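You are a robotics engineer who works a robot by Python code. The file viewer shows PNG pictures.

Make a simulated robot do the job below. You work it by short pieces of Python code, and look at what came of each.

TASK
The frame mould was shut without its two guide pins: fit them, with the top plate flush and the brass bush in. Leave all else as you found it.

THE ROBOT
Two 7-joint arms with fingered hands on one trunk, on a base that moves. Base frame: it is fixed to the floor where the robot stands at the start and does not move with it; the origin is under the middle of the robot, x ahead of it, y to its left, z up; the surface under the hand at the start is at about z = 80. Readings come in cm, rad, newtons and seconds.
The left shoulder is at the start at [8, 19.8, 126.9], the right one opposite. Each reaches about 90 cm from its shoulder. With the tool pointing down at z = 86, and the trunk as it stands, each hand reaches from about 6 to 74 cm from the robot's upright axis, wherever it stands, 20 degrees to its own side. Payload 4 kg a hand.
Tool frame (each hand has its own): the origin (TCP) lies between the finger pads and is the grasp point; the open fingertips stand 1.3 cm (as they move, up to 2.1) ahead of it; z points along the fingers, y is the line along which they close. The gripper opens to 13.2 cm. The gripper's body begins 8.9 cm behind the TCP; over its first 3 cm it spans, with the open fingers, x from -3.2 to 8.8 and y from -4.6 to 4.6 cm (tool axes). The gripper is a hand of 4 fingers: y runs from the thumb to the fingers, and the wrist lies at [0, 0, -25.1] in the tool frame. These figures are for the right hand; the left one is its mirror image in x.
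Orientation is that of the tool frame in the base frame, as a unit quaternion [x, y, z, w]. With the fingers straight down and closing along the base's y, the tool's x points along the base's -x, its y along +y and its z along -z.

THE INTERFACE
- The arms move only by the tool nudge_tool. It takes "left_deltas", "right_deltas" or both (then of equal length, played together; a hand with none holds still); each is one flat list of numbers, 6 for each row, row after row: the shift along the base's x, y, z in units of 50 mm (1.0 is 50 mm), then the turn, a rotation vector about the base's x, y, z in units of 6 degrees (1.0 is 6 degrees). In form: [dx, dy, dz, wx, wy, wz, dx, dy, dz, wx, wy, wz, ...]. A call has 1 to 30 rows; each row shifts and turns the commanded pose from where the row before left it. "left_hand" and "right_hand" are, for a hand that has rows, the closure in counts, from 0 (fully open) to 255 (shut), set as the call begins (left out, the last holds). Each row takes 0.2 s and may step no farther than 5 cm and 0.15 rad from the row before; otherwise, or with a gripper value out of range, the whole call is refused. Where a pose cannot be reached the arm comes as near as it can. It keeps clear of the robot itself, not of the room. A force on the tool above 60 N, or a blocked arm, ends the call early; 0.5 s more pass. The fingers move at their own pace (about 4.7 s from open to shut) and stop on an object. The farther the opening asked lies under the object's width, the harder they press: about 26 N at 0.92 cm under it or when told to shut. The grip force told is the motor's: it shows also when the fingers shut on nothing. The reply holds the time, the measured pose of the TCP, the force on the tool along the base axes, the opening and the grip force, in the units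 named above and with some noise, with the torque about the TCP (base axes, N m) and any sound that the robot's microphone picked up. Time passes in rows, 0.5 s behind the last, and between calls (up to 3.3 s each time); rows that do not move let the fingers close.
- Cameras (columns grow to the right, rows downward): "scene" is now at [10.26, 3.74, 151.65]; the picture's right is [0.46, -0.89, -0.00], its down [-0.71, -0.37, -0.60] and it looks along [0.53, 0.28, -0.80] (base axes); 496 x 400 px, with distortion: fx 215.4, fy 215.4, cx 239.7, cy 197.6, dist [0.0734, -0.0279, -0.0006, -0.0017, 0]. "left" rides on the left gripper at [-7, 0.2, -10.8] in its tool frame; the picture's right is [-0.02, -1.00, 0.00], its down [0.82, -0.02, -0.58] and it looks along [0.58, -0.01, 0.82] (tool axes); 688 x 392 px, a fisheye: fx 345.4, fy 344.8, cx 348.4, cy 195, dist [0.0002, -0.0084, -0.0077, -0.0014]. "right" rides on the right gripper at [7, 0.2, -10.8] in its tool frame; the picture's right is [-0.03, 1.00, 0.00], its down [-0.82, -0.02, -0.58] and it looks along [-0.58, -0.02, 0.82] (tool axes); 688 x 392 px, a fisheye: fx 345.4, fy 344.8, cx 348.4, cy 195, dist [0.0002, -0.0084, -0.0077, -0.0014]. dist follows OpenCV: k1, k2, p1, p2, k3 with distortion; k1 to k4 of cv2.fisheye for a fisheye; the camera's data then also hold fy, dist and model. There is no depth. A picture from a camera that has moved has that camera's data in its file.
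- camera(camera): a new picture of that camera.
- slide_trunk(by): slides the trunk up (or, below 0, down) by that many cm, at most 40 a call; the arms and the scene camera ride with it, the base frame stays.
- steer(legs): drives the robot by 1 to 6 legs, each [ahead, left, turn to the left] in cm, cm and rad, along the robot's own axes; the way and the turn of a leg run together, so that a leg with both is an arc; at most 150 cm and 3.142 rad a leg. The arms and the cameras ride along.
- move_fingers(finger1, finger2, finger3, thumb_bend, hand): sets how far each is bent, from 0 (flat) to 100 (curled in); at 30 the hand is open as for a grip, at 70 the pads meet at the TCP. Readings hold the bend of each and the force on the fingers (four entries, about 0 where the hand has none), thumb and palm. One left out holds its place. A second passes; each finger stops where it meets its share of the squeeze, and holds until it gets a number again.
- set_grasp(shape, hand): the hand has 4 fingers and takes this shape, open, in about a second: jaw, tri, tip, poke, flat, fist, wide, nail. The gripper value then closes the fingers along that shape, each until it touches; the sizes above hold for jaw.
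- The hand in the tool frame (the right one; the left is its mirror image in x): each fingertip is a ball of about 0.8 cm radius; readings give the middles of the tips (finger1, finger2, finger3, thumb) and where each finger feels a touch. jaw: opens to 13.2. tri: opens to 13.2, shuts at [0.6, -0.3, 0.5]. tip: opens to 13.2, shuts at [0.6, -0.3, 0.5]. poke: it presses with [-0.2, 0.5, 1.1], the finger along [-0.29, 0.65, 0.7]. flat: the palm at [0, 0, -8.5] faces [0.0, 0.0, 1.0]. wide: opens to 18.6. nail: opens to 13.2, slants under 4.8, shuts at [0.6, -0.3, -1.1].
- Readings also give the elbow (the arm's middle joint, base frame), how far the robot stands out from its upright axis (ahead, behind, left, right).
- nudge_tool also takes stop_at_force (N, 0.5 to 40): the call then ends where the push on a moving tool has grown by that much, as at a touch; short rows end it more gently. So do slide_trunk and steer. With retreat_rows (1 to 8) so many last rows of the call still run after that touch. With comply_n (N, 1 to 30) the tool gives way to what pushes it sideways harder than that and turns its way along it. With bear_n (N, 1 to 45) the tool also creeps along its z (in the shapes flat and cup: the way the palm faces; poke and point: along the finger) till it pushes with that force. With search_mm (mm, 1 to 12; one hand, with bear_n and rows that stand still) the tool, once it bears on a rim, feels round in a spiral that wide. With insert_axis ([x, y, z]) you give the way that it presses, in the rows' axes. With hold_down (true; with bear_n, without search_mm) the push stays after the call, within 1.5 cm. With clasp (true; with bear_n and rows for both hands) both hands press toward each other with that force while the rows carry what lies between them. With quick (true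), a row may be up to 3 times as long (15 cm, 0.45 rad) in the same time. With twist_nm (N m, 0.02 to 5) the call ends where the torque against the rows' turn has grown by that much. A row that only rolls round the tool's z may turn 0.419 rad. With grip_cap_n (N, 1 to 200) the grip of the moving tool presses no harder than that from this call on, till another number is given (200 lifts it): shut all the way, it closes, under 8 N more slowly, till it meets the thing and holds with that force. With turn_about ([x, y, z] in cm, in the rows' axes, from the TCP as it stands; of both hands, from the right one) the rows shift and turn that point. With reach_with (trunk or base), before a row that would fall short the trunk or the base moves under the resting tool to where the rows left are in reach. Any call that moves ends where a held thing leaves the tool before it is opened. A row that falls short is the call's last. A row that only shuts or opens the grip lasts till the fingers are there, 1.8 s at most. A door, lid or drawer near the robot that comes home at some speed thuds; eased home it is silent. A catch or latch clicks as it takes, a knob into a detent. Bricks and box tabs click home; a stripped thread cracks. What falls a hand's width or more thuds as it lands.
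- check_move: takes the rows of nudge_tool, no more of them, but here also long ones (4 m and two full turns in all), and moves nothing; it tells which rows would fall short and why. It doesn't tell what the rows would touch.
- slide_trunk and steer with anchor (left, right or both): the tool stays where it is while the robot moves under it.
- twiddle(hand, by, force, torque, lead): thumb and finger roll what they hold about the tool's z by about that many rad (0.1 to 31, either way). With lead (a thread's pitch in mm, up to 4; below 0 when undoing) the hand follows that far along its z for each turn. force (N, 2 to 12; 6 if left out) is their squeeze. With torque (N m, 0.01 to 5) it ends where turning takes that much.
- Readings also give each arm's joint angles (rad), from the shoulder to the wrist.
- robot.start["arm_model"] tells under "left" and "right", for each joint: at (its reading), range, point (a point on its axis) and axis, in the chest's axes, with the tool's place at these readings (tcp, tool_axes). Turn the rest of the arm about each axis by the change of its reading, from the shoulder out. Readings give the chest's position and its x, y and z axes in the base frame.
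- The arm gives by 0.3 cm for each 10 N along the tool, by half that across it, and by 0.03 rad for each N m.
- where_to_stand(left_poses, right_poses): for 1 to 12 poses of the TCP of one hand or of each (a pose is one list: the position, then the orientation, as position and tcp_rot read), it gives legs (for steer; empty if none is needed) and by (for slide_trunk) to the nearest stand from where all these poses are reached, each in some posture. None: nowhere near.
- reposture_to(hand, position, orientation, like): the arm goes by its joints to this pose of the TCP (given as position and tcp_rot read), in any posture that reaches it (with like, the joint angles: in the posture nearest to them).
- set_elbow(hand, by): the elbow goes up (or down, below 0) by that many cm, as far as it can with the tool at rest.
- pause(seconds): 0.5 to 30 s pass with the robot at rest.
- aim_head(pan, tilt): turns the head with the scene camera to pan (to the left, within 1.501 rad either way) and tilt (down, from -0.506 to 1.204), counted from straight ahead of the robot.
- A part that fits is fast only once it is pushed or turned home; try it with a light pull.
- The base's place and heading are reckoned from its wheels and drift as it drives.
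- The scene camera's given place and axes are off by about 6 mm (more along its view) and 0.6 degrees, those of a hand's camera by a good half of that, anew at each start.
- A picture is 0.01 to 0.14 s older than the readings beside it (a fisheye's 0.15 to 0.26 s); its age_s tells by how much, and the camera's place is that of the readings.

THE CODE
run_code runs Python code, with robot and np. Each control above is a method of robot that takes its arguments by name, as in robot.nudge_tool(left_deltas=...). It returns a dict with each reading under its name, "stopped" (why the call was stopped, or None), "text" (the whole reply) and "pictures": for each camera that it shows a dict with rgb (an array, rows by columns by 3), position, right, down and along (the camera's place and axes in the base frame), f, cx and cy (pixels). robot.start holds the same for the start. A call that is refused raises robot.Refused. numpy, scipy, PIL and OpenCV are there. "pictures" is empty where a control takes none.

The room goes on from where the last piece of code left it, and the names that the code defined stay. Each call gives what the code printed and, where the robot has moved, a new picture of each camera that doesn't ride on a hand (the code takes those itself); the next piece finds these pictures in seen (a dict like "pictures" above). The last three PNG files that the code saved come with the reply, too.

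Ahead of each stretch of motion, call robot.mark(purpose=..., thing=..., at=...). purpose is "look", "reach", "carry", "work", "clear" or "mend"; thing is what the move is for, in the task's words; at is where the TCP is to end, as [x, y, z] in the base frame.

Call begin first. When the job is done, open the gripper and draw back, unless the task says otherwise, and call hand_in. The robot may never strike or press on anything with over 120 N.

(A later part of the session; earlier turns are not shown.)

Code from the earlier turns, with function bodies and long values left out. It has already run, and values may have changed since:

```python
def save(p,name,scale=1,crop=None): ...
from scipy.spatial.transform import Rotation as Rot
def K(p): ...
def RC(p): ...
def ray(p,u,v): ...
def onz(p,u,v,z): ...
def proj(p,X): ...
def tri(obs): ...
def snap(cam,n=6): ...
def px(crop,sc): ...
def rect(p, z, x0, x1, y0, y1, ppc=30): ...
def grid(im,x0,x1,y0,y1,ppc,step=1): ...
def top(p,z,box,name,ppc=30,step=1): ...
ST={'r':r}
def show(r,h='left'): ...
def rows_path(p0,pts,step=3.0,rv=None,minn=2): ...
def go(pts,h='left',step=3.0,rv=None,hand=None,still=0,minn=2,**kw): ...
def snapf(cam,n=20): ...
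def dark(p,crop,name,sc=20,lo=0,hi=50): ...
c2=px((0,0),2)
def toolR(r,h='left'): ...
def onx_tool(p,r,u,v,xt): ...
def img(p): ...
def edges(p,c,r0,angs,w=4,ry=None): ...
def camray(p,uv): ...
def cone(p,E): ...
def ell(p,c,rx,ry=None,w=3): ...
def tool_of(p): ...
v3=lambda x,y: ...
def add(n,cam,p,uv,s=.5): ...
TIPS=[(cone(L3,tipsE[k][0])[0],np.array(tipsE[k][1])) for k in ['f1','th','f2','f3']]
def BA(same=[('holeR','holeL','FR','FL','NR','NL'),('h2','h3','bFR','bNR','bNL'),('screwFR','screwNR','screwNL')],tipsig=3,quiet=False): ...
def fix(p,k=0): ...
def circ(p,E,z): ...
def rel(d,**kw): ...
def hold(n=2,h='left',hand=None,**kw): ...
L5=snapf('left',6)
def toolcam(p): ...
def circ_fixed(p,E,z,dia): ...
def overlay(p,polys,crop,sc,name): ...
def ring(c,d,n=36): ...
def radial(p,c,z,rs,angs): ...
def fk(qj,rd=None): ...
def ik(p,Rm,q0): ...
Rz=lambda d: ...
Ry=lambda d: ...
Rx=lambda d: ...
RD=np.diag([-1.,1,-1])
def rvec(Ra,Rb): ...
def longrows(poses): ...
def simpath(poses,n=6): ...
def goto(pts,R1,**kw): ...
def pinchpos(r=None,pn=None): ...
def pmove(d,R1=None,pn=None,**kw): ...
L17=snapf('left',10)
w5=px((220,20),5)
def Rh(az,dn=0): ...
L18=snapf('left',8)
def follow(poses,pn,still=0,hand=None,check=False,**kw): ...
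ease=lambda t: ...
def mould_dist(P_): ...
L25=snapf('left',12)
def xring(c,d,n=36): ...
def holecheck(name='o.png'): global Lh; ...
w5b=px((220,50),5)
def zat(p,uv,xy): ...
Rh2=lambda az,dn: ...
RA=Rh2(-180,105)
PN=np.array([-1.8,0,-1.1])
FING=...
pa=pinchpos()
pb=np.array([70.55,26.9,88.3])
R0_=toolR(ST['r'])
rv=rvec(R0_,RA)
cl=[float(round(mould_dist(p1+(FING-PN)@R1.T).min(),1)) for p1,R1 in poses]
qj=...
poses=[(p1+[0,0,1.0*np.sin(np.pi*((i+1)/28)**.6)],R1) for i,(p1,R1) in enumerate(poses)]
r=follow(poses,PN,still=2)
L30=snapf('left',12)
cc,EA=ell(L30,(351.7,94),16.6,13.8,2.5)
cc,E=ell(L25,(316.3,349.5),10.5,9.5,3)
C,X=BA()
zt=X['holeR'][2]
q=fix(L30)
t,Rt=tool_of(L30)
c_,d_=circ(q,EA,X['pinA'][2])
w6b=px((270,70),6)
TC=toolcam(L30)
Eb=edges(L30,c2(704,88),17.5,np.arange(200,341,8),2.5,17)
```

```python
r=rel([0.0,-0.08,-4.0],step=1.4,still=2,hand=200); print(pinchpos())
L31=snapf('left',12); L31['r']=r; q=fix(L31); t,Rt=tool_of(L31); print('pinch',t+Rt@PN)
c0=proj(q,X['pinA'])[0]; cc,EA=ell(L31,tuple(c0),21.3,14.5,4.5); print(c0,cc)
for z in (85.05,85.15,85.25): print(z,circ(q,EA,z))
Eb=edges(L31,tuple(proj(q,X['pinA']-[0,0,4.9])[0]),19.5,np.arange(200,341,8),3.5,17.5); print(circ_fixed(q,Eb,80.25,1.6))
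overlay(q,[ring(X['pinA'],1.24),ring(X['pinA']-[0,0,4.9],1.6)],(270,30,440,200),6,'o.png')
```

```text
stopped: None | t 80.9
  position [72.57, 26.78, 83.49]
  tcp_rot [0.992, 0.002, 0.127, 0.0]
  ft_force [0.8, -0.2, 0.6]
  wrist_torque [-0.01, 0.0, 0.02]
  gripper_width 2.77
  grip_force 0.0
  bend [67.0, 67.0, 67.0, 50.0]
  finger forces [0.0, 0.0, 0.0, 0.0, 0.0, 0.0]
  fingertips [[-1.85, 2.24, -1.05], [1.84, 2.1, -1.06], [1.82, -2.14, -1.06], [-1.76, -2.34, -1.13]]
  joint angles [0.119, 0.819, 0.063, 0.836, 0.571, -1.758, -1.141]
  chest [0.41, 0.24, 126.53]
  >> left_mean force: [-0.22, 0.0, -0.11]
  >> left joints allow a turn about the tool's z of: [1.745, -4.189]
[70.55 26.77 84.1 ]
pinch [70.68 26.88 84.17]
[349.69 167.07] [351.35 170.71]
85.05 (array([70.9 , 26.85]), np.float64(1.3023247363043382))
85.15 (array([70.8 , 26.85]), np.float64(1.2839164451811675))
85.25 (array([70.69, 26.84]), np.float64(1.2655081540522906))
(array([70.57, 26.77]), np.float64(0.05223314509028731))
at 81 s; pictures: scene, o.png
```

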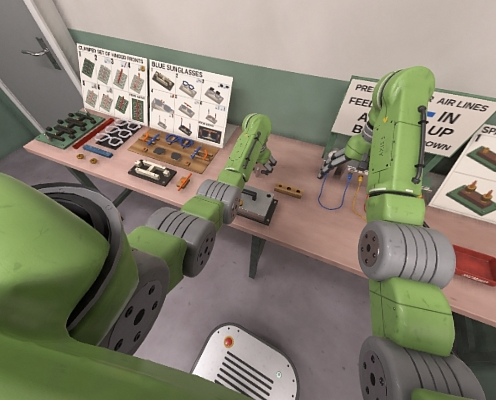

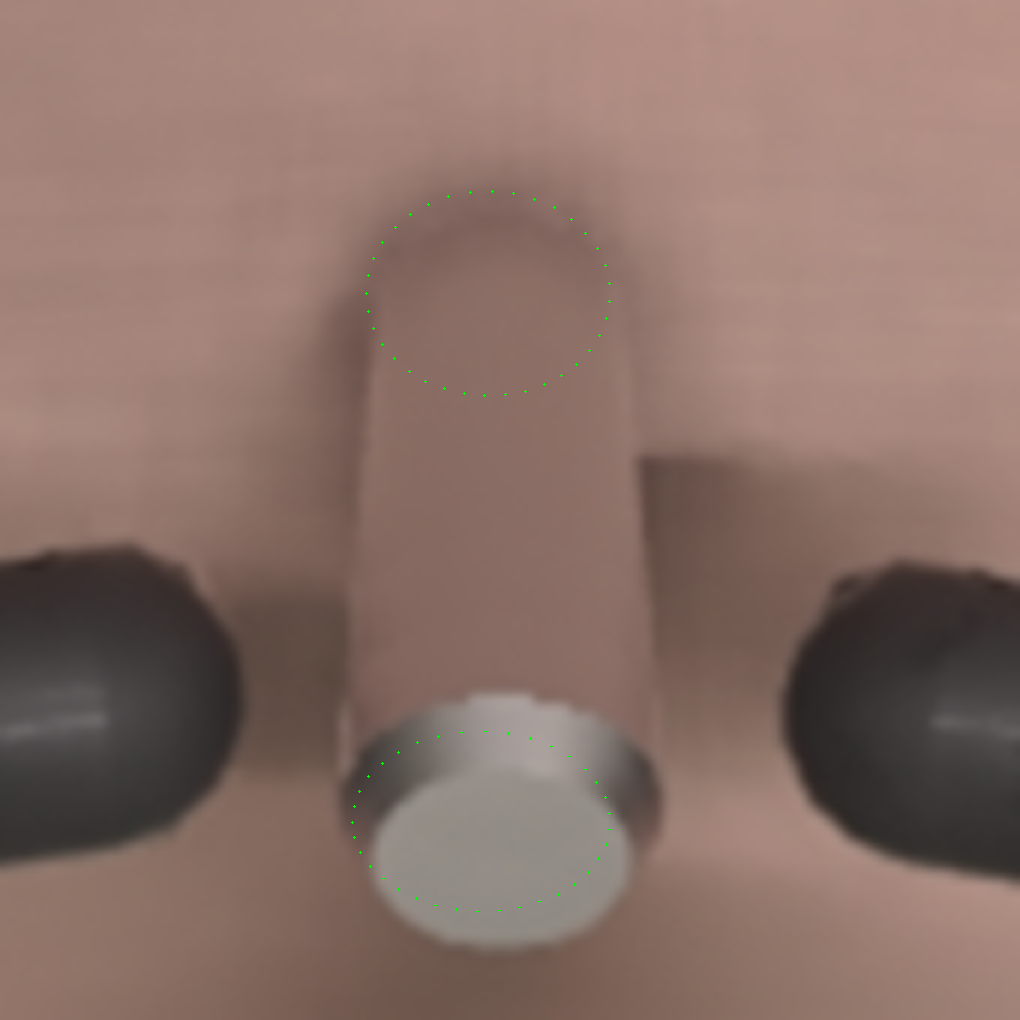

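```python
def fixr(p,r):
    q=toolcam(p); Rt=toolR(r); q['position']=np.array(r['left_position'])+Rt@q['position']; q['right'],q['down'],q['along']=(Rt@RC(toolcam(p))).T; return q
cc,EA=ell(L31,(353.2,172.9),21.3,14.5,2); _,EA0=ell(L30,(351.7,94),16.6,13.8,2.5)
q=fixr(L31,r); q0=fixr(L30,L30['r'])
for z in (85.05,85.15,85.25,85.35): print(z,circ(q,EA,z),circ(q0,EA0,z))
w6c=px((270,30),6)
for z in (80.15,80.25,80.35): print(z,onz(q,*w6c(497,205),z)+[.8,0,0], onz(q0,*c2(704,53),z)+[.8,0,0])
print(pinchpos())
```

```text
85.05 (array([70.78, 26.8 ]), np.float64(1.2680057026590679)) (array([70.58, 26.78]), np.float64(1.2548439336215933))
85.15 (array([70.67, 26.8 ]), np.float64(1.2499240804778906)) (array([70.51, 26.78]), np.float64(1.2434504168319398))
85.25 (array([70.57, 26.79]), np.float64(1.2318424582894136)) (array([70.45, 26.78]), np.float64(1.2320569000314832))
85.35 (array([70.46, 26.79]), np.float64(1.2137608361127934)) (array([70.38, 26.78]), np.float64(1.2206633832273714))
80.15 [70.6  26.72 80.15] [70.58 26.75 80.15]
80.25 [70.55 26.72 80.25] [70.54 26.75 80.25]
80.35 [70.5  26.72 80.35] [70.5  26.75 80.35]
[70.55 26.77 84.1 ]
at 81 s; pictures: none, as the robot has not moved
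```

```python
r=hold(5,hand=255,grip_cap_n=15); print(pinchpos())
L32=snapf('left',8); L32['r']=r; save(L32,'l2.png',6,(270,30,440,200))
```

```text
stopped: None | t 83.7
  position [72.57, 26.78, 83.46]
  tcp_rot [0.992, 0.002, 0.128, -0.001]
  ft_force [-0.4, -0.3, -0.9]
  wrist_torque [-0.01, -0.02, 0.0]
  gripper_width 0.43
  grip_force 14.5
  bend [72.0, 76.0, 76.0, 57.0]
  finger forces [12.8, 0.1, 0.0, 0.0, 12.6, 0.0]
  fingertips [[-1.85, 1.31, -1.14], [1.77, 0.43, -1.18], [1.85, -0.45, -1.19], [-1.84, -1.27, -1.07]]
  joint angles [0.119, 0.817, 0.063, 0.838, 0.571, -1.758, -1.141]
  chest [0.43, 0.25, 126.53]
  >> left_mean force: [-0.13, -0.07, 0.02]
  >> left_touch: [[-1.89, 0.79, -0.94], -, -, [-1.73, -0.76, -1.03]]
  >> left joints allow a turn about the tool's z of: [1.745, -4.189]
[70.55 26.77 84.07]
at 84 s; pictures: scene, l2.png
```

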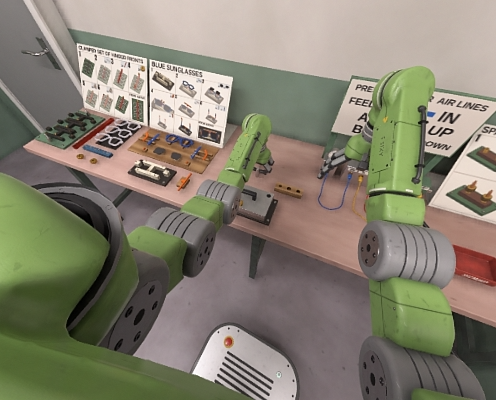

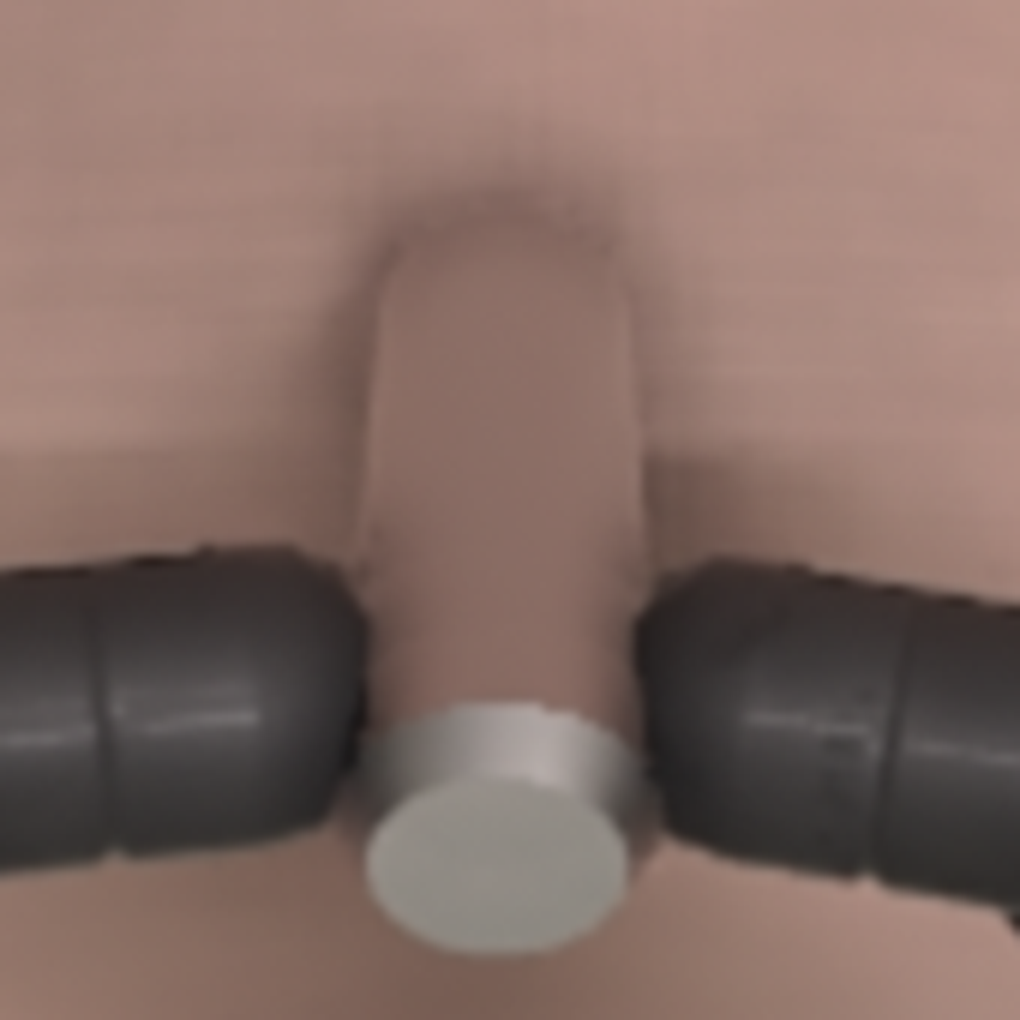

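```python
robot.mark(purpose='carry',thing='thick guide pin',at=[float(x) for x in np.array([59.5,17.1,86.1])-RA@PN])
r=rel([0,0,1.2],minn=3,still=2)
L33=snapf('left',8); L33['r']=r; save(L33,'l2.png',6,(270,30,440,200))
print(ell(L32,(352.5,173.7),21.6,14.7,2)[0],ell(L33,(352.5,173.7),21.6,14.7,2)[0])
```

```text
stopped: None | t 84.8
  position [72.73, 26.67, 84.58]
  tcp_rot [0.992, 0.002, 0.128, -0.001]
  ft_force [-0.4, -0.3, -0.1]
  wrist_torque [0.0, -0.04, -0.05]
  gripper_width 0.43
  grip_force 14.8
  bend [72.0, 76.0, 76.0, 57.0]
  finger forces [12.7, 0.1, 0.0, 0.2, 12.7, 0.1]
  fingertips [[-1.85, 1.31, -1.14], [1.77, 0.43, -1.18], [1.85, -0.45, -1.19], [-1.84, -1.27, -1.07]]
  joint angles [0.117, 0.812, 0.087, 0.853, 0.59, -1.801, -1.119]
  chest [0.42, 0.24, 126.53]
  >> left_mean force: [0.11, 0.06, -0.76]
  >> left_touch: [[-1.89, 0.79, -0.85], -, -, [-1.72, -0.81, -1.01]]
  >> left joints allow a turn about the tool's z of: [1.745, -4.189]
[352.4  173.85] [352.39 173.79]
at 85 s; pictures: scene, l2.png
```

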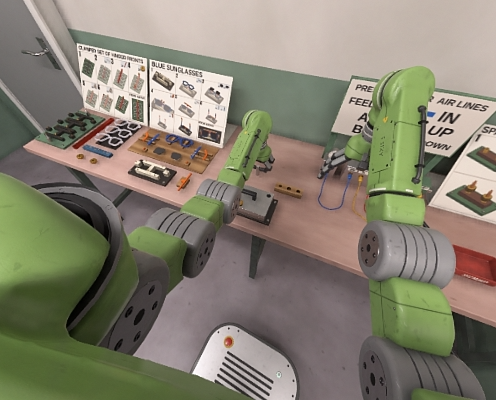

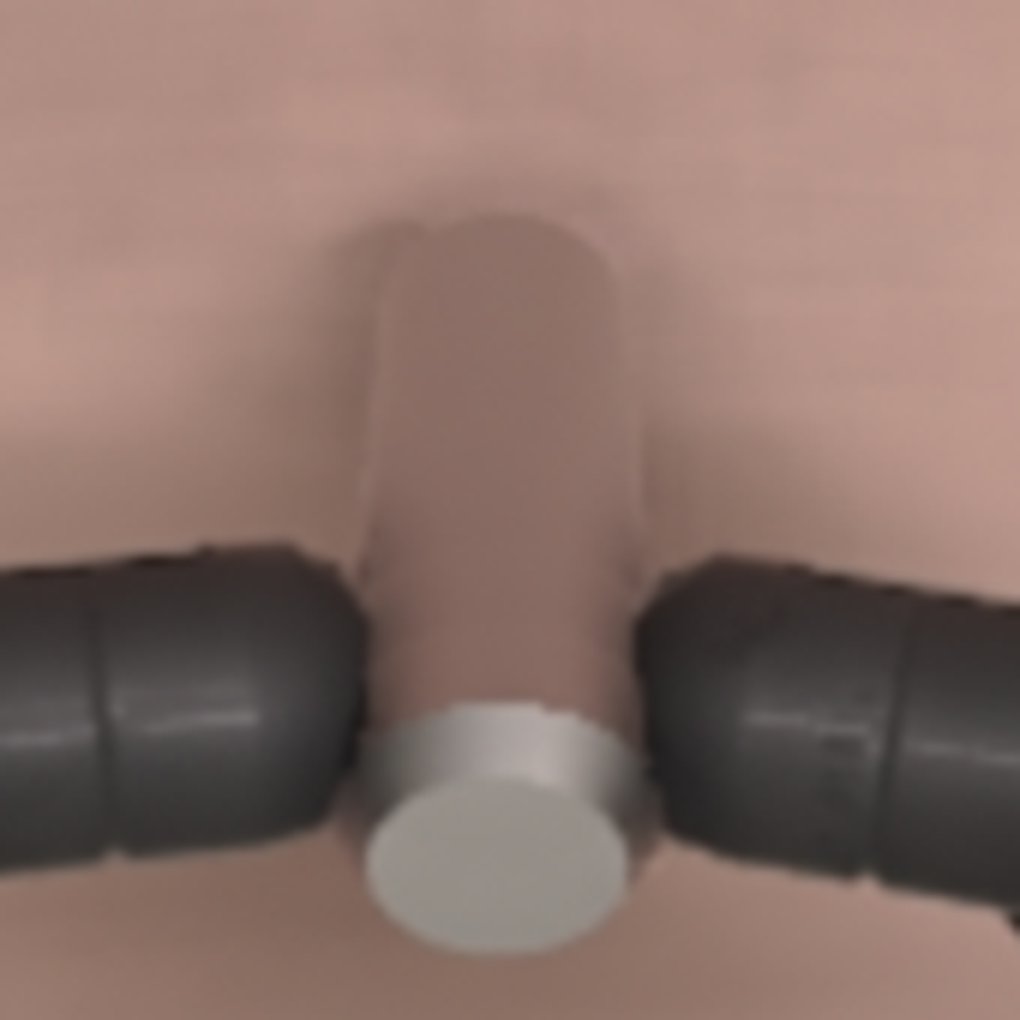

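```python
pa=pinchpos(); pb=np.array([59.5,17.1,91.1]); poses=[]
for t in np.linspace(0,1,19)[1:]:
    e=ease(t); poses.append((pa+(pb-pa)*np.array([e**1.4,e**1.3,1-(1-e)**2.6]),RA))
follow(poses+[(pb-[0,0,4.9],RA)],PN,check=True)
r=follow(poses,PN,still=3); print(pinchpos())
L34=snapf('left',12); L34['r']=r; save(L34,'l2.png',6,(270,20,440,200)); save(L34,'l.png',1.5)
R34=snapf('right',10); save(R34,'r.png',7,(530,0,688,140))
```

```text
every row is in reach
left fingertips at the last pose, as now bent (base frame): [[59.3, 15.9, 86.3], [62.8, 16.7, 87.4], [62.8, 17.7, 87.3], [59.3, 18.5, 86.3]]
stopped: None | t 89.4
  position [61.36, 17.1, 90.6]
  tcp_rot [0.991, 0.002, 0.131, -0.001]
  ft_force [-0.8, -0.6, 0.1]
  wrist_torque [-0.03, -0.01, -0.02]
  gripper_width 0.43
  grip_force 14.9
  bend [72.0, 76.0, 76.0, 57.0]
  finger forces [12.7, 0.0, 0.0, 0.1, 12.8, 0.0]
  fingertips [[-1.85, 1.31, -1.14], [1.77, 0.43, -1.18], [1.85, -0.45, -1.19], [-1.84, -1.27, -1.07]]
  joint angles [-0.059, 0.284, 0.503, 1.374, 0.916, -2.435, -0.579]
  chest [0.41, -0.01, 126.53]
  >> left_mean force: [-0.29, -0.05, -0.96]
  >> left_touch: [[-1.85, 0.79, -0.87], -, -, [-1.78, -0.83, -0.98]]
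  >> left joints allow a turn about the tool's z of: [2.443, -3.84]
[59.34 17.09 91.19]
at 89 s; pictures: scene, l2.png, l.png, r.png
```

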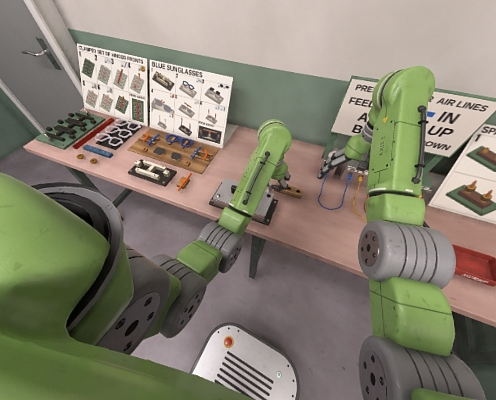

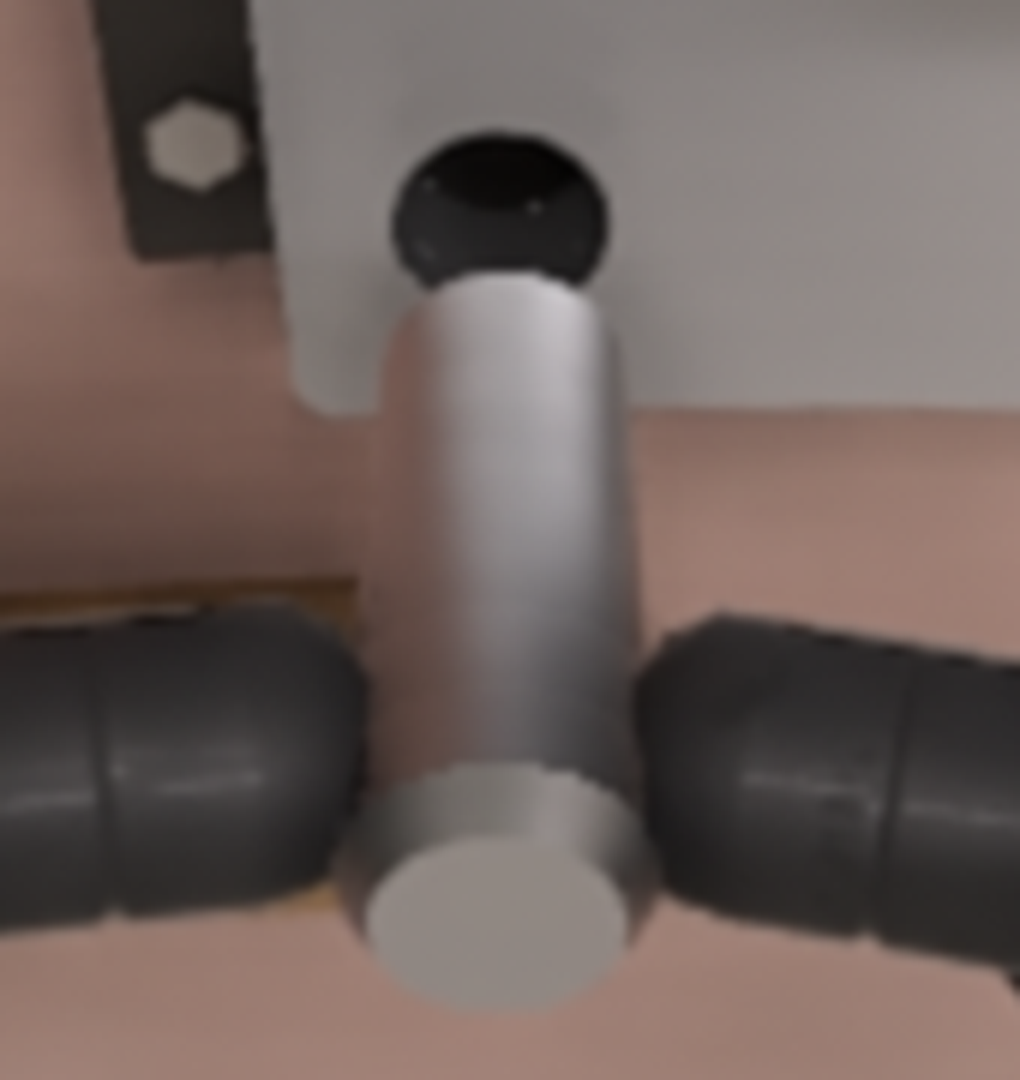

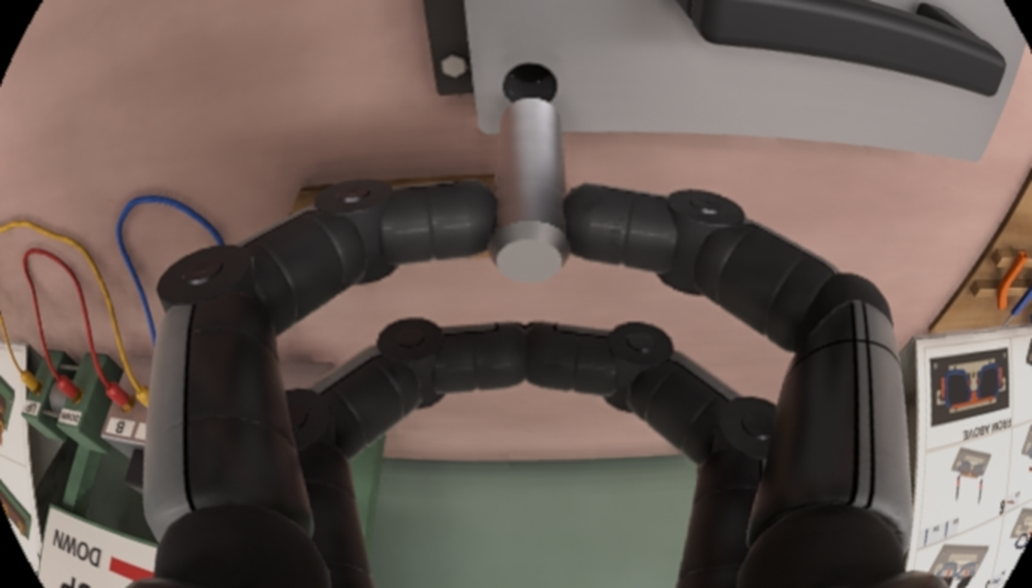

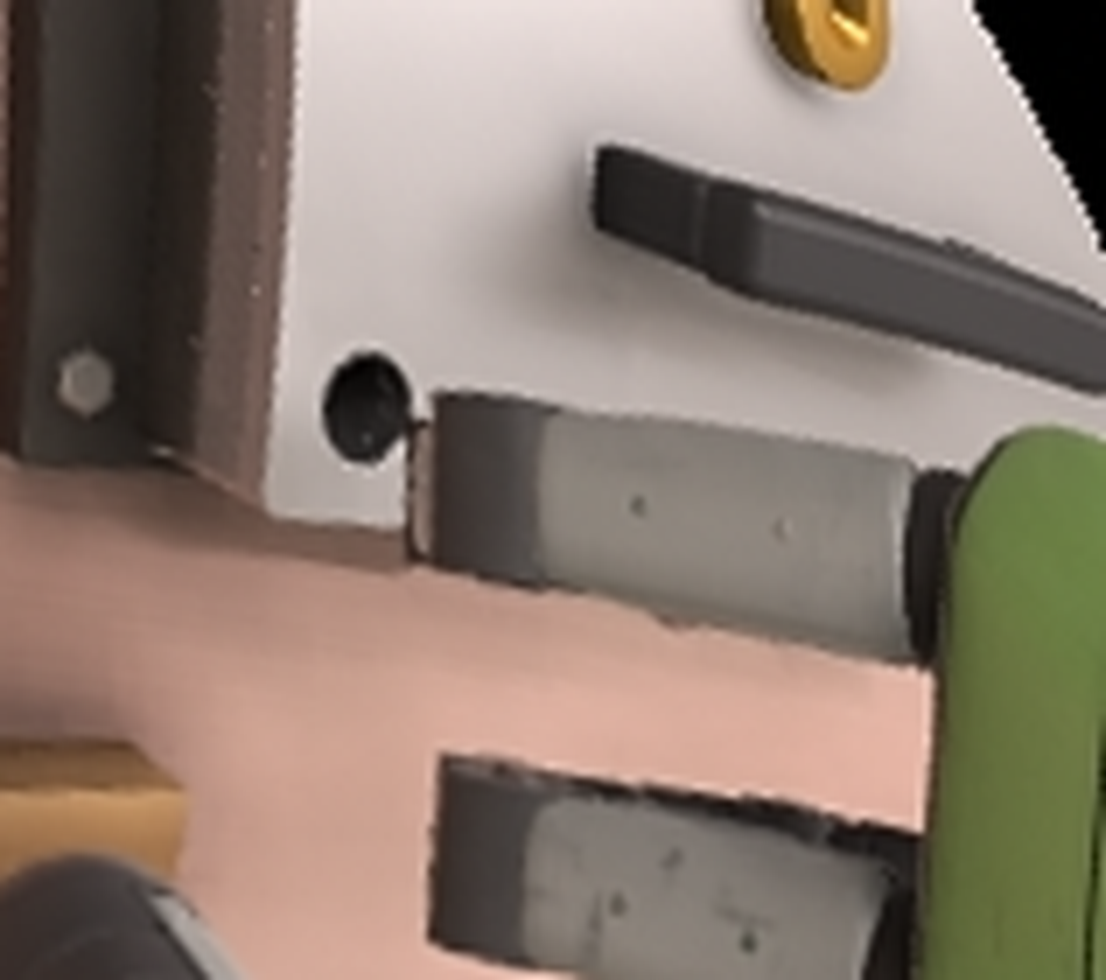

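```python
w6d=px((270,20),6); q=fixr(L34,r); pz=pinchpos()[2]
Eh=edges(L34,w6d(500,222),18,np.arange(150,391,8),2.5,15.3); print('hole',circ(q,Eh,zt),circ_fixed(q,Eh,zt,1.6))
Ef=edges(L34,w6d(503,375),20,np.arange(200,341,6),2.5,17.3)
for dz in (3.65,3.75,3.85): print('foot',dz,circ_fixed(q,Ef,pz-dz,1.6))
cc,Et=ell(L34,(352.4,173.8),21.6,14.7,2); print(cc,'top',circ(q,Et,pz+1.17))
print(robot.check_move(left_deltas=[0.]*6)['text'])
```

```text
hole (array([59.56, 17.09]), np.float64(1.6277631985984347)) (array([59.55, 17.09]), np.float64(0.009132493598727327))
foot 3.65 (array([59.3, 17.1]), np.float64(0.025090452269346912))
foot 3.75 (array([59.36, 17.1 ]), np.float64(0.023938169426182754))
foot 3.85 (array([59.41, 17.1 ]), np.float64(0.02278226950512527))
[352.37 173.68] top (array([59.37, 17.09]), np.float64(1.2436382260723715))
every row is in reach
left fingertips at the last pose, as now bent (base frame): [[59.3, 15.9, 91.2], [62.8, 16.7, 92.3], [62.8, 17.7, 92.2], [59.3, 18.5, 91.2]]
at 89 s; pictures: scene
```

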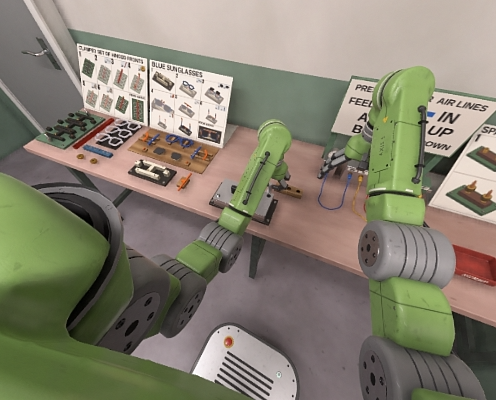

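```python
r=rel([0.19,0,-1.65],step=0.8,still=2); print(pinchpos())
L35=snapf('left',12); L35['r']=r; q=fixr(L35,r); pz=pinchpos()[2]; save(L35,'l2.png',6,(270,20,440,200))
Eh=edges(L35,tuple(proj(q,[59.55,17.09,zt])[0]),19.5,np.arange(200,341,6),3.5,16.5); print('hole',circ_fixed(q,Eh,zt,1.62))
print('foot',circ_fixed(q,Ef,pz-3.75,1.6))
```

```text
stopped: None | t 90.5
  position [61.47, 17.04, 89.02]
  tcp_rot [0.991, 0.002, 0.131, -0.001]
  ft_force [1.3, -1.3, -0.4]
  wrist_torque [0.05, -0.01, -0.02]
  gripper_width 0.43
  grip_force 15.1
  bend [72.0, 76.0, 76.0, 57.0]
  finger forces [12.6, 0.1, 0.0, 0.1, 12.8, 0.0]
  fingertips [[-1.85, 1.31, -1.14], [1.77, 0.43, -1.18], [1.85, -0.45, -1.19], [-1.84, -1.27, -1.07]]
  joint angles [-0.058, 0.288, 0.459, 1.374, 0.866, -2.363, -0.634]
  chest [0.41, 0.0, 126.53]
  >> left_mean force: [0.03, -0.3, -0.66]
  >> left_touch: [[-1.94, 0.83, -0.94], -, -, [-1.79, -0.86, -0.96]]
  >> left joints allow a turn about the tool's z of: [2.443, -3.84]
[59.45 17.03 89.61]
hole (array([59.49, 17.02]), np.float64(0.00453884302149655))
foot (array([59.47, 17.04]), np.float64(0.023938169427249006))
at 91 s; pictures: scene, l2.png
```

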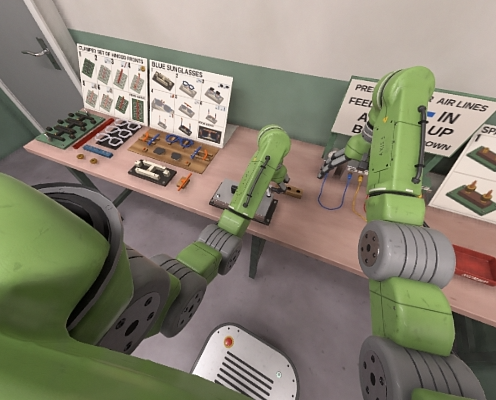

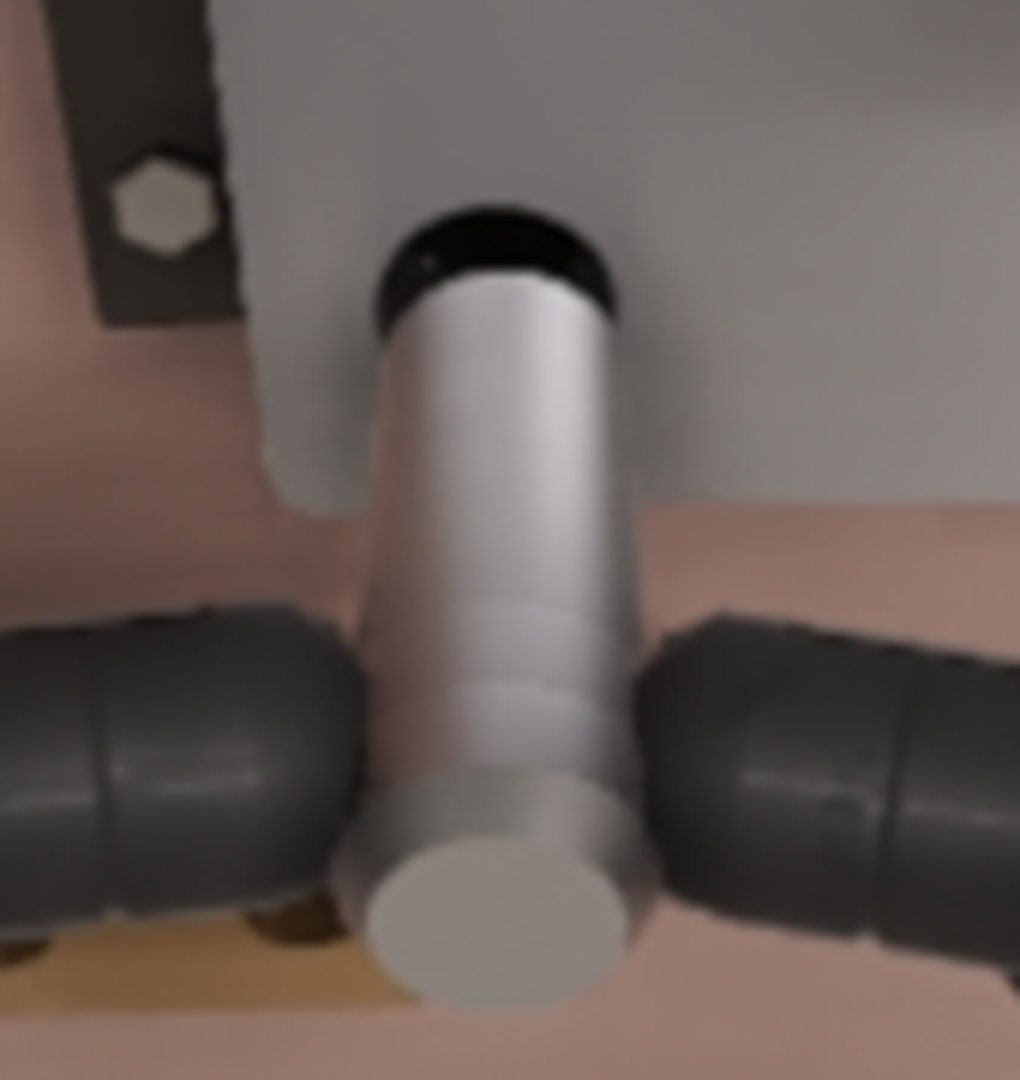

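```python
r=rel([0.02,-0.01,-3.5],step=0.4,stop_at_force=5,still=2); print(pinchpos())
L36=snapf('left',8); save(L36,'l2.png',6,(270,20,440,200))
```

```text
stopped: None | t 93.5
  position [61.58, 17.13, 85.43]
  tcp_rot [0.991, 0.002, 0.131, -0.001]
  ft_force [-1.0, 0.8, -0.7]
  wrist_torque [0.02, -0.01, -0.02]
  gripper_width 0.43
  grip_force 15.1
  bend [72.0, 76.0, 76.0, 57.0]
  finger forces [12.6, 0.0, 0.1, 0.0, 13.0, 0.0]
  fingertips [[-1.85, 1.31, -1.14], [1.77, 0.43, -1.18], [1.85, -0.45, -1.19], [-1.84, -1.27, -1.07]]
  joint angles [-0.058, 0.283, 0.386, 1.368, 0.768, -2.217, -0.726]
  chest [0.4, 0.0, 126.53]
  >> left_mean force: [-0.92, -0.02, -0.87]
  >> left_touch: [[-1.9, 0.85, -0.9], -, -, [-1.77, -0.87, -1.04]]
  >> left joints allow a turn about the tool's z of: [2.269, -3.84]
[59.56 17.12 86.02]
at 94 s; pictures: scene, l2.png
```

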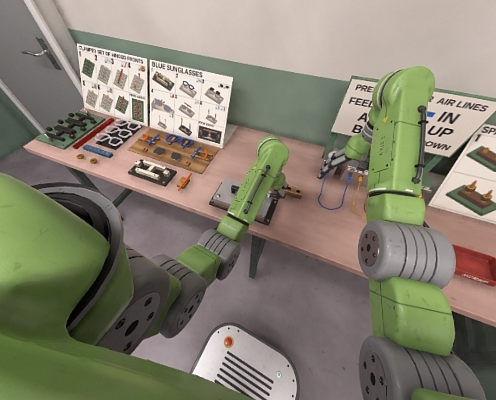

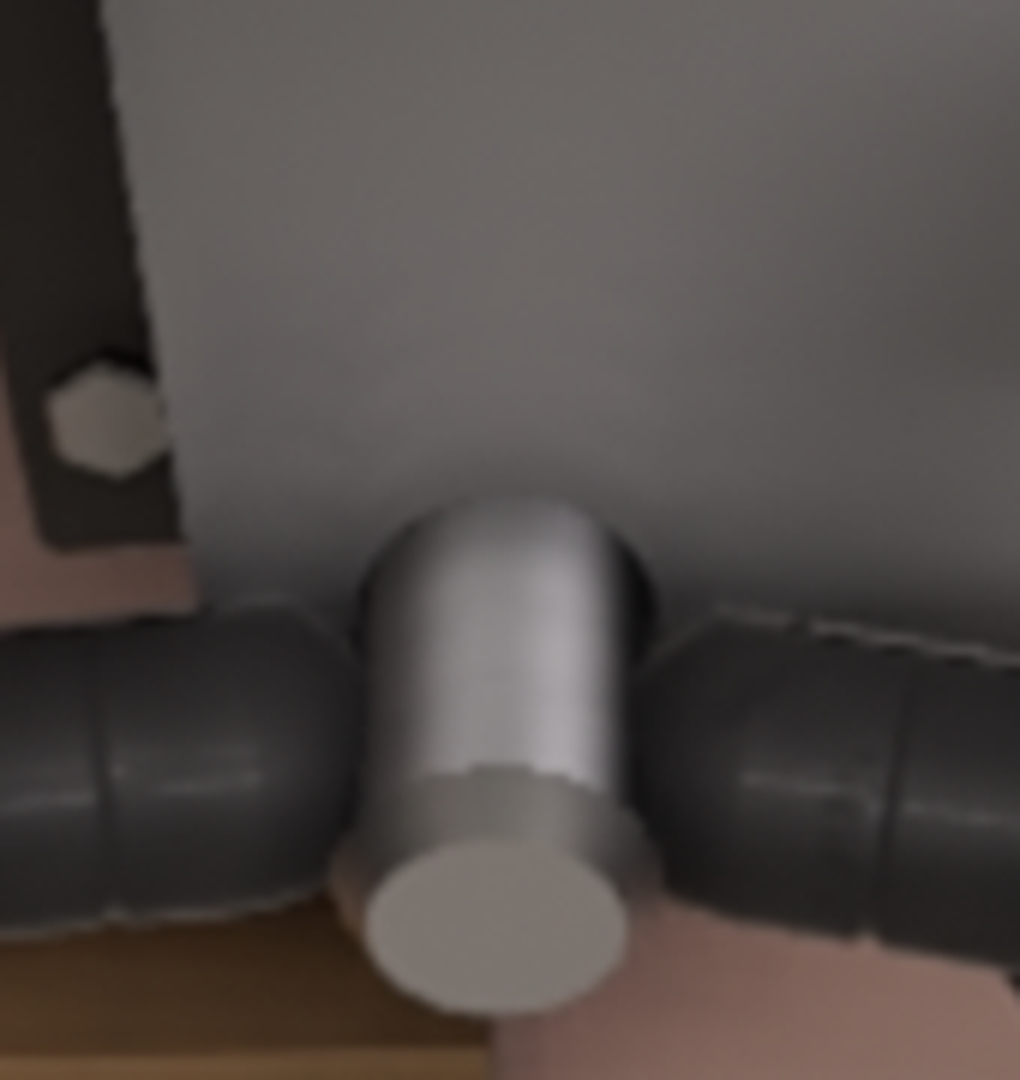

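```python
p0=np.array(r['left_position'])
robot.mark(purpose='clear',thing='thick guide pin',at=[float(x) for x in p0+[0,0,2]])
r=hold(2,hand=207)
L37=snapf('left',6); save(L37,'l1.png',5,(270,20,440,200))
robot.mark(purpose='reach',thing='thick guide pin',at=[float(x) for x in p0+[0,1.9,2.2]])
r=go([p0+[0,0,1.9],p0+[0,.7,2.4],p0+[0,1.9,2.3]],step=1.2,still=2)
L38=snapf('left',8); L38['r']=r; save(L38,'l.png',2)
tips=np.array(r['left_position'])+np.array(r['left_fingertips'])@toolR(r).T; print(tips)
```

```text
stopped: None | t 95.1
  position [61.6, 17.12, 85.46]
  tcp_rot [0.991, 0.002, 0.131, -0.001]
  ft_force [-0.2, 0.6, -0.2]
  wrist_torque [-0.01, -0.02, 0.02]
  gripper_width 2.48
  grip_force 0.0
  bend [68.0, 68.0, 68.0, 52.0]
  finger forces [0.0, 0.1, 0.0, 0.0, 0.0, 0.0]
  fingertips [[-1.83, 2.1, -1.13], [1.81, 2.0, -1.15], [1.78, -1.97, -1.12], [-1.79, -2.09, -1.16]]
  joint angles [-0.058, 0.283, 0.386, 1.368, 0.77, -2.217, -0.726]
  chest [0.41, -0.01, 126.53]
  >> left_mean force: [-0.49, 0.26, -0.12]
  >> left joints allow a turn about the tool's z of: [2.269, -3.84]
stopped: None | t 96.6
  position [61.67, 19.01, 87.69]
  tcp_rot [0.991, 0.002, 0.131, 0.0]
  ft_force [-0.7, -0.9, 0.8]
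  wrist_torque [0.04, -0.02, 0.03]
  gripper_width 2.48
  grip_force 0.1
  bend [68.0, 68.0, 68.0, 52.0]
  finger forces [0.0, 0.1, 0.1, 0.1, 0.1, 0.1]
  fingertips [[-1.83, 2.1, -1.13], [1.81, 2.0, -1.15], [1.78, -1.97, -1.12], [-1.79, -2.09, -1.16]]
  joint angles [-0.016, 0.281, 0.442, 1.37, 0.84, -2.307, -0.707]
  chest [0.4, 0.0, 126.53]
  >> left_mean force: [0.05, -0.05, -0.05]
  >> left joints allow a turn about the tool's z of: [2.269, -3.84]
[[59.62 16.9  88.31]
 [63.13 17.02 89.27]
 [63.09 20.99 89.23]
 [59.63 21.09 88.34]]
at 97 s; pictures: scene, l1.png, l.png
```

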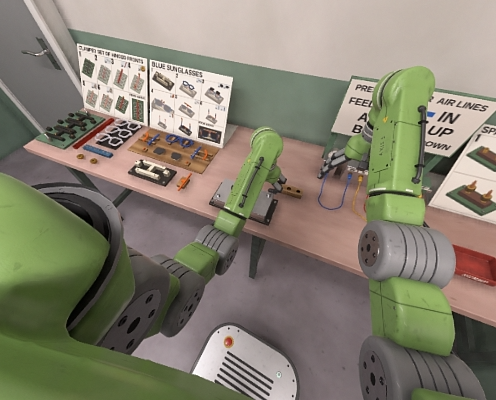

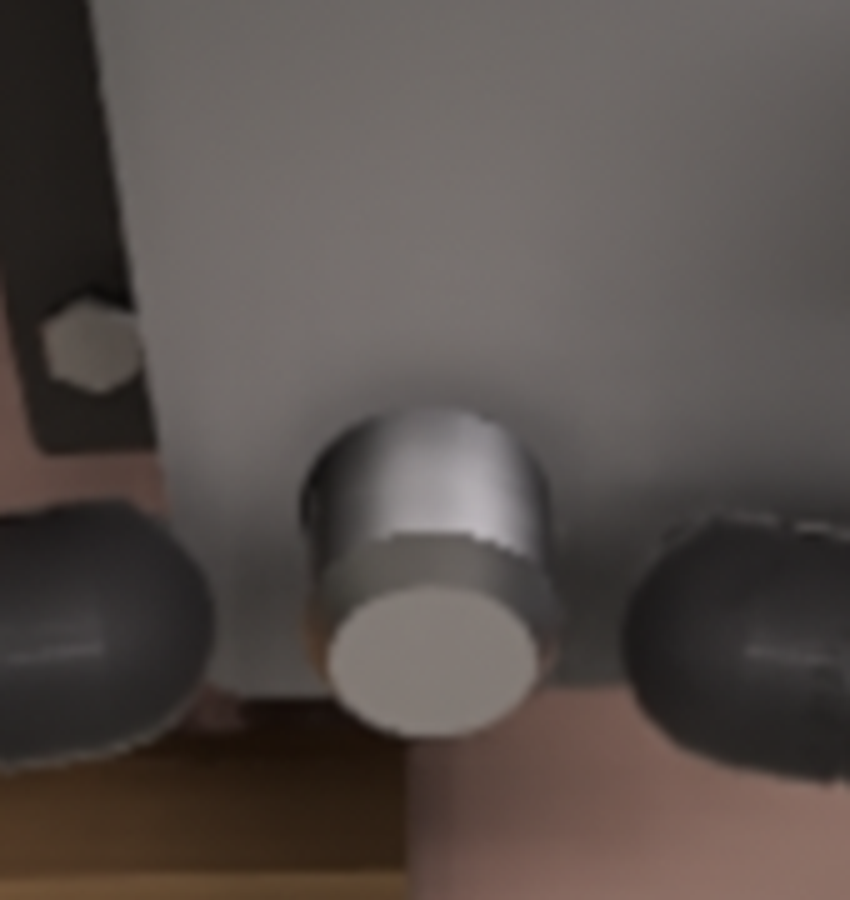

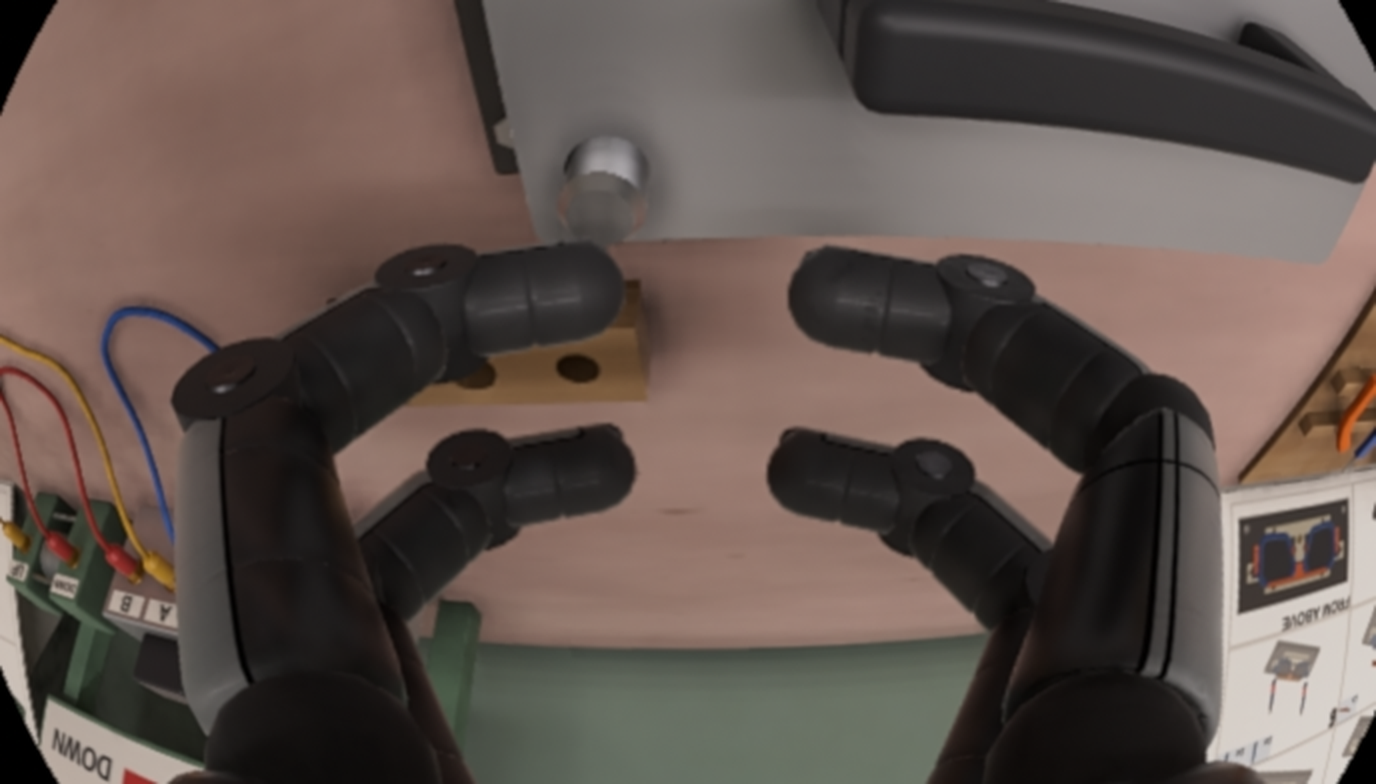

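```python
q=fixr(L38,r); f0=onz(q,*c2(607,138),zt); print('before: shoulder',zat(q,c2(600,172),f0[:2])-zt)
p0=np.array(r['left_position'])
robot.mark(purpose='work',thing='thick guide pin',at=[float(x) for x in p0+[0,0,-1.0]])
r=rel([0,0,-2.0],step=0.3,stop_at_force=16,still=2)
tips=np.array(r['left_position'])+np.array(r['left_fingertips'])@toolR(r).T; print(tips)
```

```text
before: shoulder 1.18383514900394
stopped: None | t 99.3
  position [61.49, 18.9, 86.49]
  tcp_rot [0.991, 0.002, 0.131, 0.002]
  ft_force [-2.0, -2.6, 12.1]
  wrist_torque [-0.17, 0.28, 0.02]
  gripper_width 2.44
  grip_force 0.0
  bend [70.0, 68.0, 68.0, 52.0]
  finger forces [12.4, 0.1, 0.0, 0.0, 0.0, 0.0]
  fingertips [[-1.85, 1.86, -1.2], [1.81, 2.0, -1.15], [1.78, -1.97, -1.12], [-1.79, -2.09, -1.16]]
  joint angles [-0.014, 0.283, 0.412, 1.361, 0.808, -2.248, -0.742]
  chest [0.12, -0.07, 126.58]
  >> left_mean force: [-0.32, -1.89, 11.29]
  >> left_touch: [[-2.29, 1.41, -0.5], -, -, -]
  >> left joints allow a turn about the tool's z of: [2.269, -3.84]
[[59.4  17.04 87.18]
 [62.95 16.91 88.08]
 [62.91 20.88 88.03]
 [59.45 20.99 87.14]]
at 99 s; pictures: scene
```

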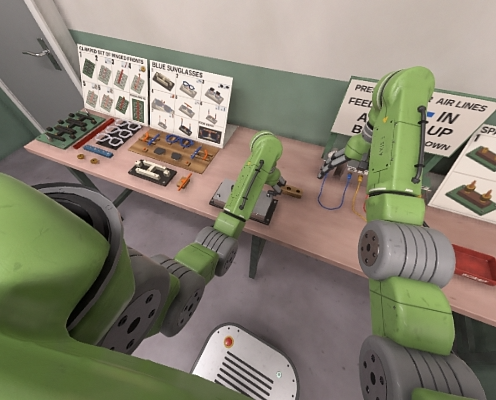

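```python
q=fixr(L34,L34['r'])
print('floor',zat(q,w6d(500,208),[59.55+.81,17.09])-zt)
dark(L34,(330,36,378,76),'d.png',16,3,60)
# pin length, lying (L17) : end faces
TCa=toolcam(L18)
print(onz(TCa,*w5(692,213),-.3-.6-.42),onz(TCa,*w5(690,276),-.3-1.2),onz(TCa,*w5(672,958),-.3-1.2))
q=fixr(L17,L17['r']); print(np.linalg.norm(onz(q,*w5(640,160),zt+1.2)-onz(q,*w5(640,660),zt+1.2)),np.linalg.norm(onz(q,*w5(640,117),zt+1.02)-onz(q,*w5(640,680),zt+1.02)))
q=fixr(L5,L5['r']); c8=px((270,180),8); k0=onz(q,*c8(450,688),zt); print([zat(q,c8(450,v),k0[:2])-zt for v in (478,292)]); k1=onz(q,*c8(750,240),zat(q,c8(450,292),k0[:2])); print('bench',zat(q,c8(750,135),k1[:2]))
```

```text
floor -1.8779752857814742
[-4.52 -0.08 -1.32] [-4.2  -0.07 -1.5 ] [ 0.45 -0.11 -1.5 ]
4.566564897507302 5.197706314453601
[np.float64(-1.8420581873501192), np.float64(-3.736438511553388)]
bench 79.96974890961627
at 99 s; pictures: d.png
```

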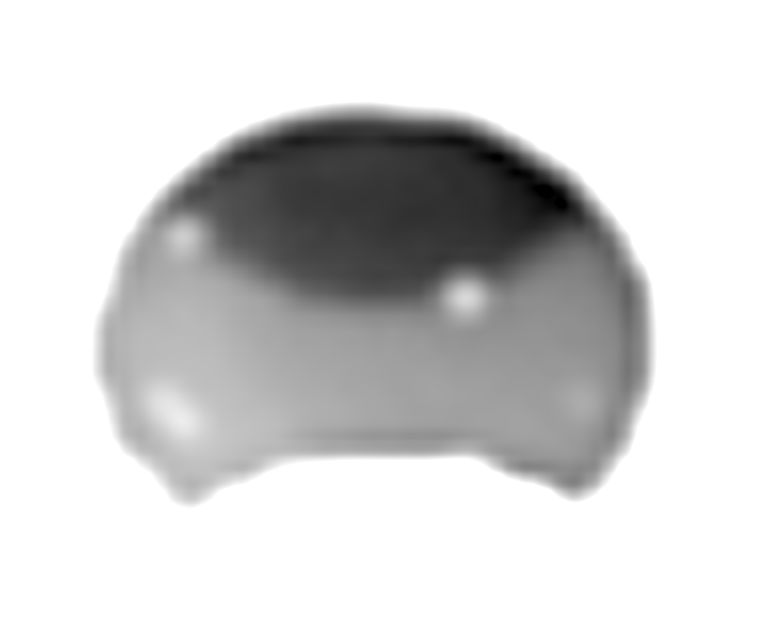

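```python
end=np.array([44,27,98.])
print(robot.check_move(left_deltas=longrows([([61.5,19,90],RA),([58,20.5,95],RA),(end,RA)]))['text'])
robot.mark(purpose='clear',thing='frame mould',at=[float(x) for x in end])
r=rel([0,0,3.5],step=2.0)
r=go([[60.5,19.5,93.5],[56,21.5,96.5],end],step=2.2,hand=0,still=3)
L39=snapf('left',12); L39['r']=r; save(L39,'l.png',2)
S39=snapf('scene',10); save(S39,'s.png',8,(170,140,320,250))
R39=snapf('right',10); save(R39,'r.png',5,(440,0,688,190))
```

```text
every row is in reach
left fingertips at the last pose, as now bent (base frame): [[42.0, 25.3, 98.0], [45.5, 25.2, 98.8], [45.5, 29.2, 98.8], [42.0, 29.2, 97.9]]
stopped: None | t 100.5
  position [61.48, 19.13, 89.34]
  tcp_rot [0.991, 0.003, 0.131, -0.002]
  ft_force [-0.2, -0.1, -0.8]
  wrist_torque [0.02, -0.01, 0.01]
  gripper_width 2.54
  grip_force 0.1
  bend [67.0, 68.0, 68.0, 52.0]
  finger forces [0.0, 0.0, 0.0, 0.0, 0.1, 0.0]
  fingertips [[-1.78, 2.1, -1.03], [1.81, 2.0, -1.15], [1.78, -1.97, -1.12], [-1.79, -2.09, -1.16]]
  joint angles [-0.017, 0.274, 0.49, 1.36, 0.878, -2.367, -0.665]
  chest [0.46, 0.12, 126.63]
  >> left joints allow a turn about the tool's z of: [2.269, -3.84]
stopped: None | t 103.9
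  position [43.99, 27.0, 97.91]
  tcp_rot [0.991, 0.002, 0.132, 0.002]
  ft_force [1.2, -0.1, 0.4]
  wrist_torque [0.0, -0.03, -0.01]
  gripper_width 13.2
  grip_force 0.1
  bend [30.0, 30.0, 30.0, 30.0]
  finger forces [0.0, 0.1, 0.1, 0.0, 0.0, 0.0]
  fingertips [[-1.77, 7.35, 0.56], [1.79, 7.44, 0.51], [1.84, -7.38, 0.5], [-1.77, -7.44, 0.57]]
  joint angles [0.241, -0.588, 1.401, 1.513, 1.386, -2.882, -0.45]
  chest [0.23, 0.1, 126.96]
  >> left_mean force: [0.0, -0.01, -0.19]
  >> left joints allow a turn about the tool's z of: [2.443, -0.175]
at 104 s; pictures: scene, l.png, s.png, r.png
```

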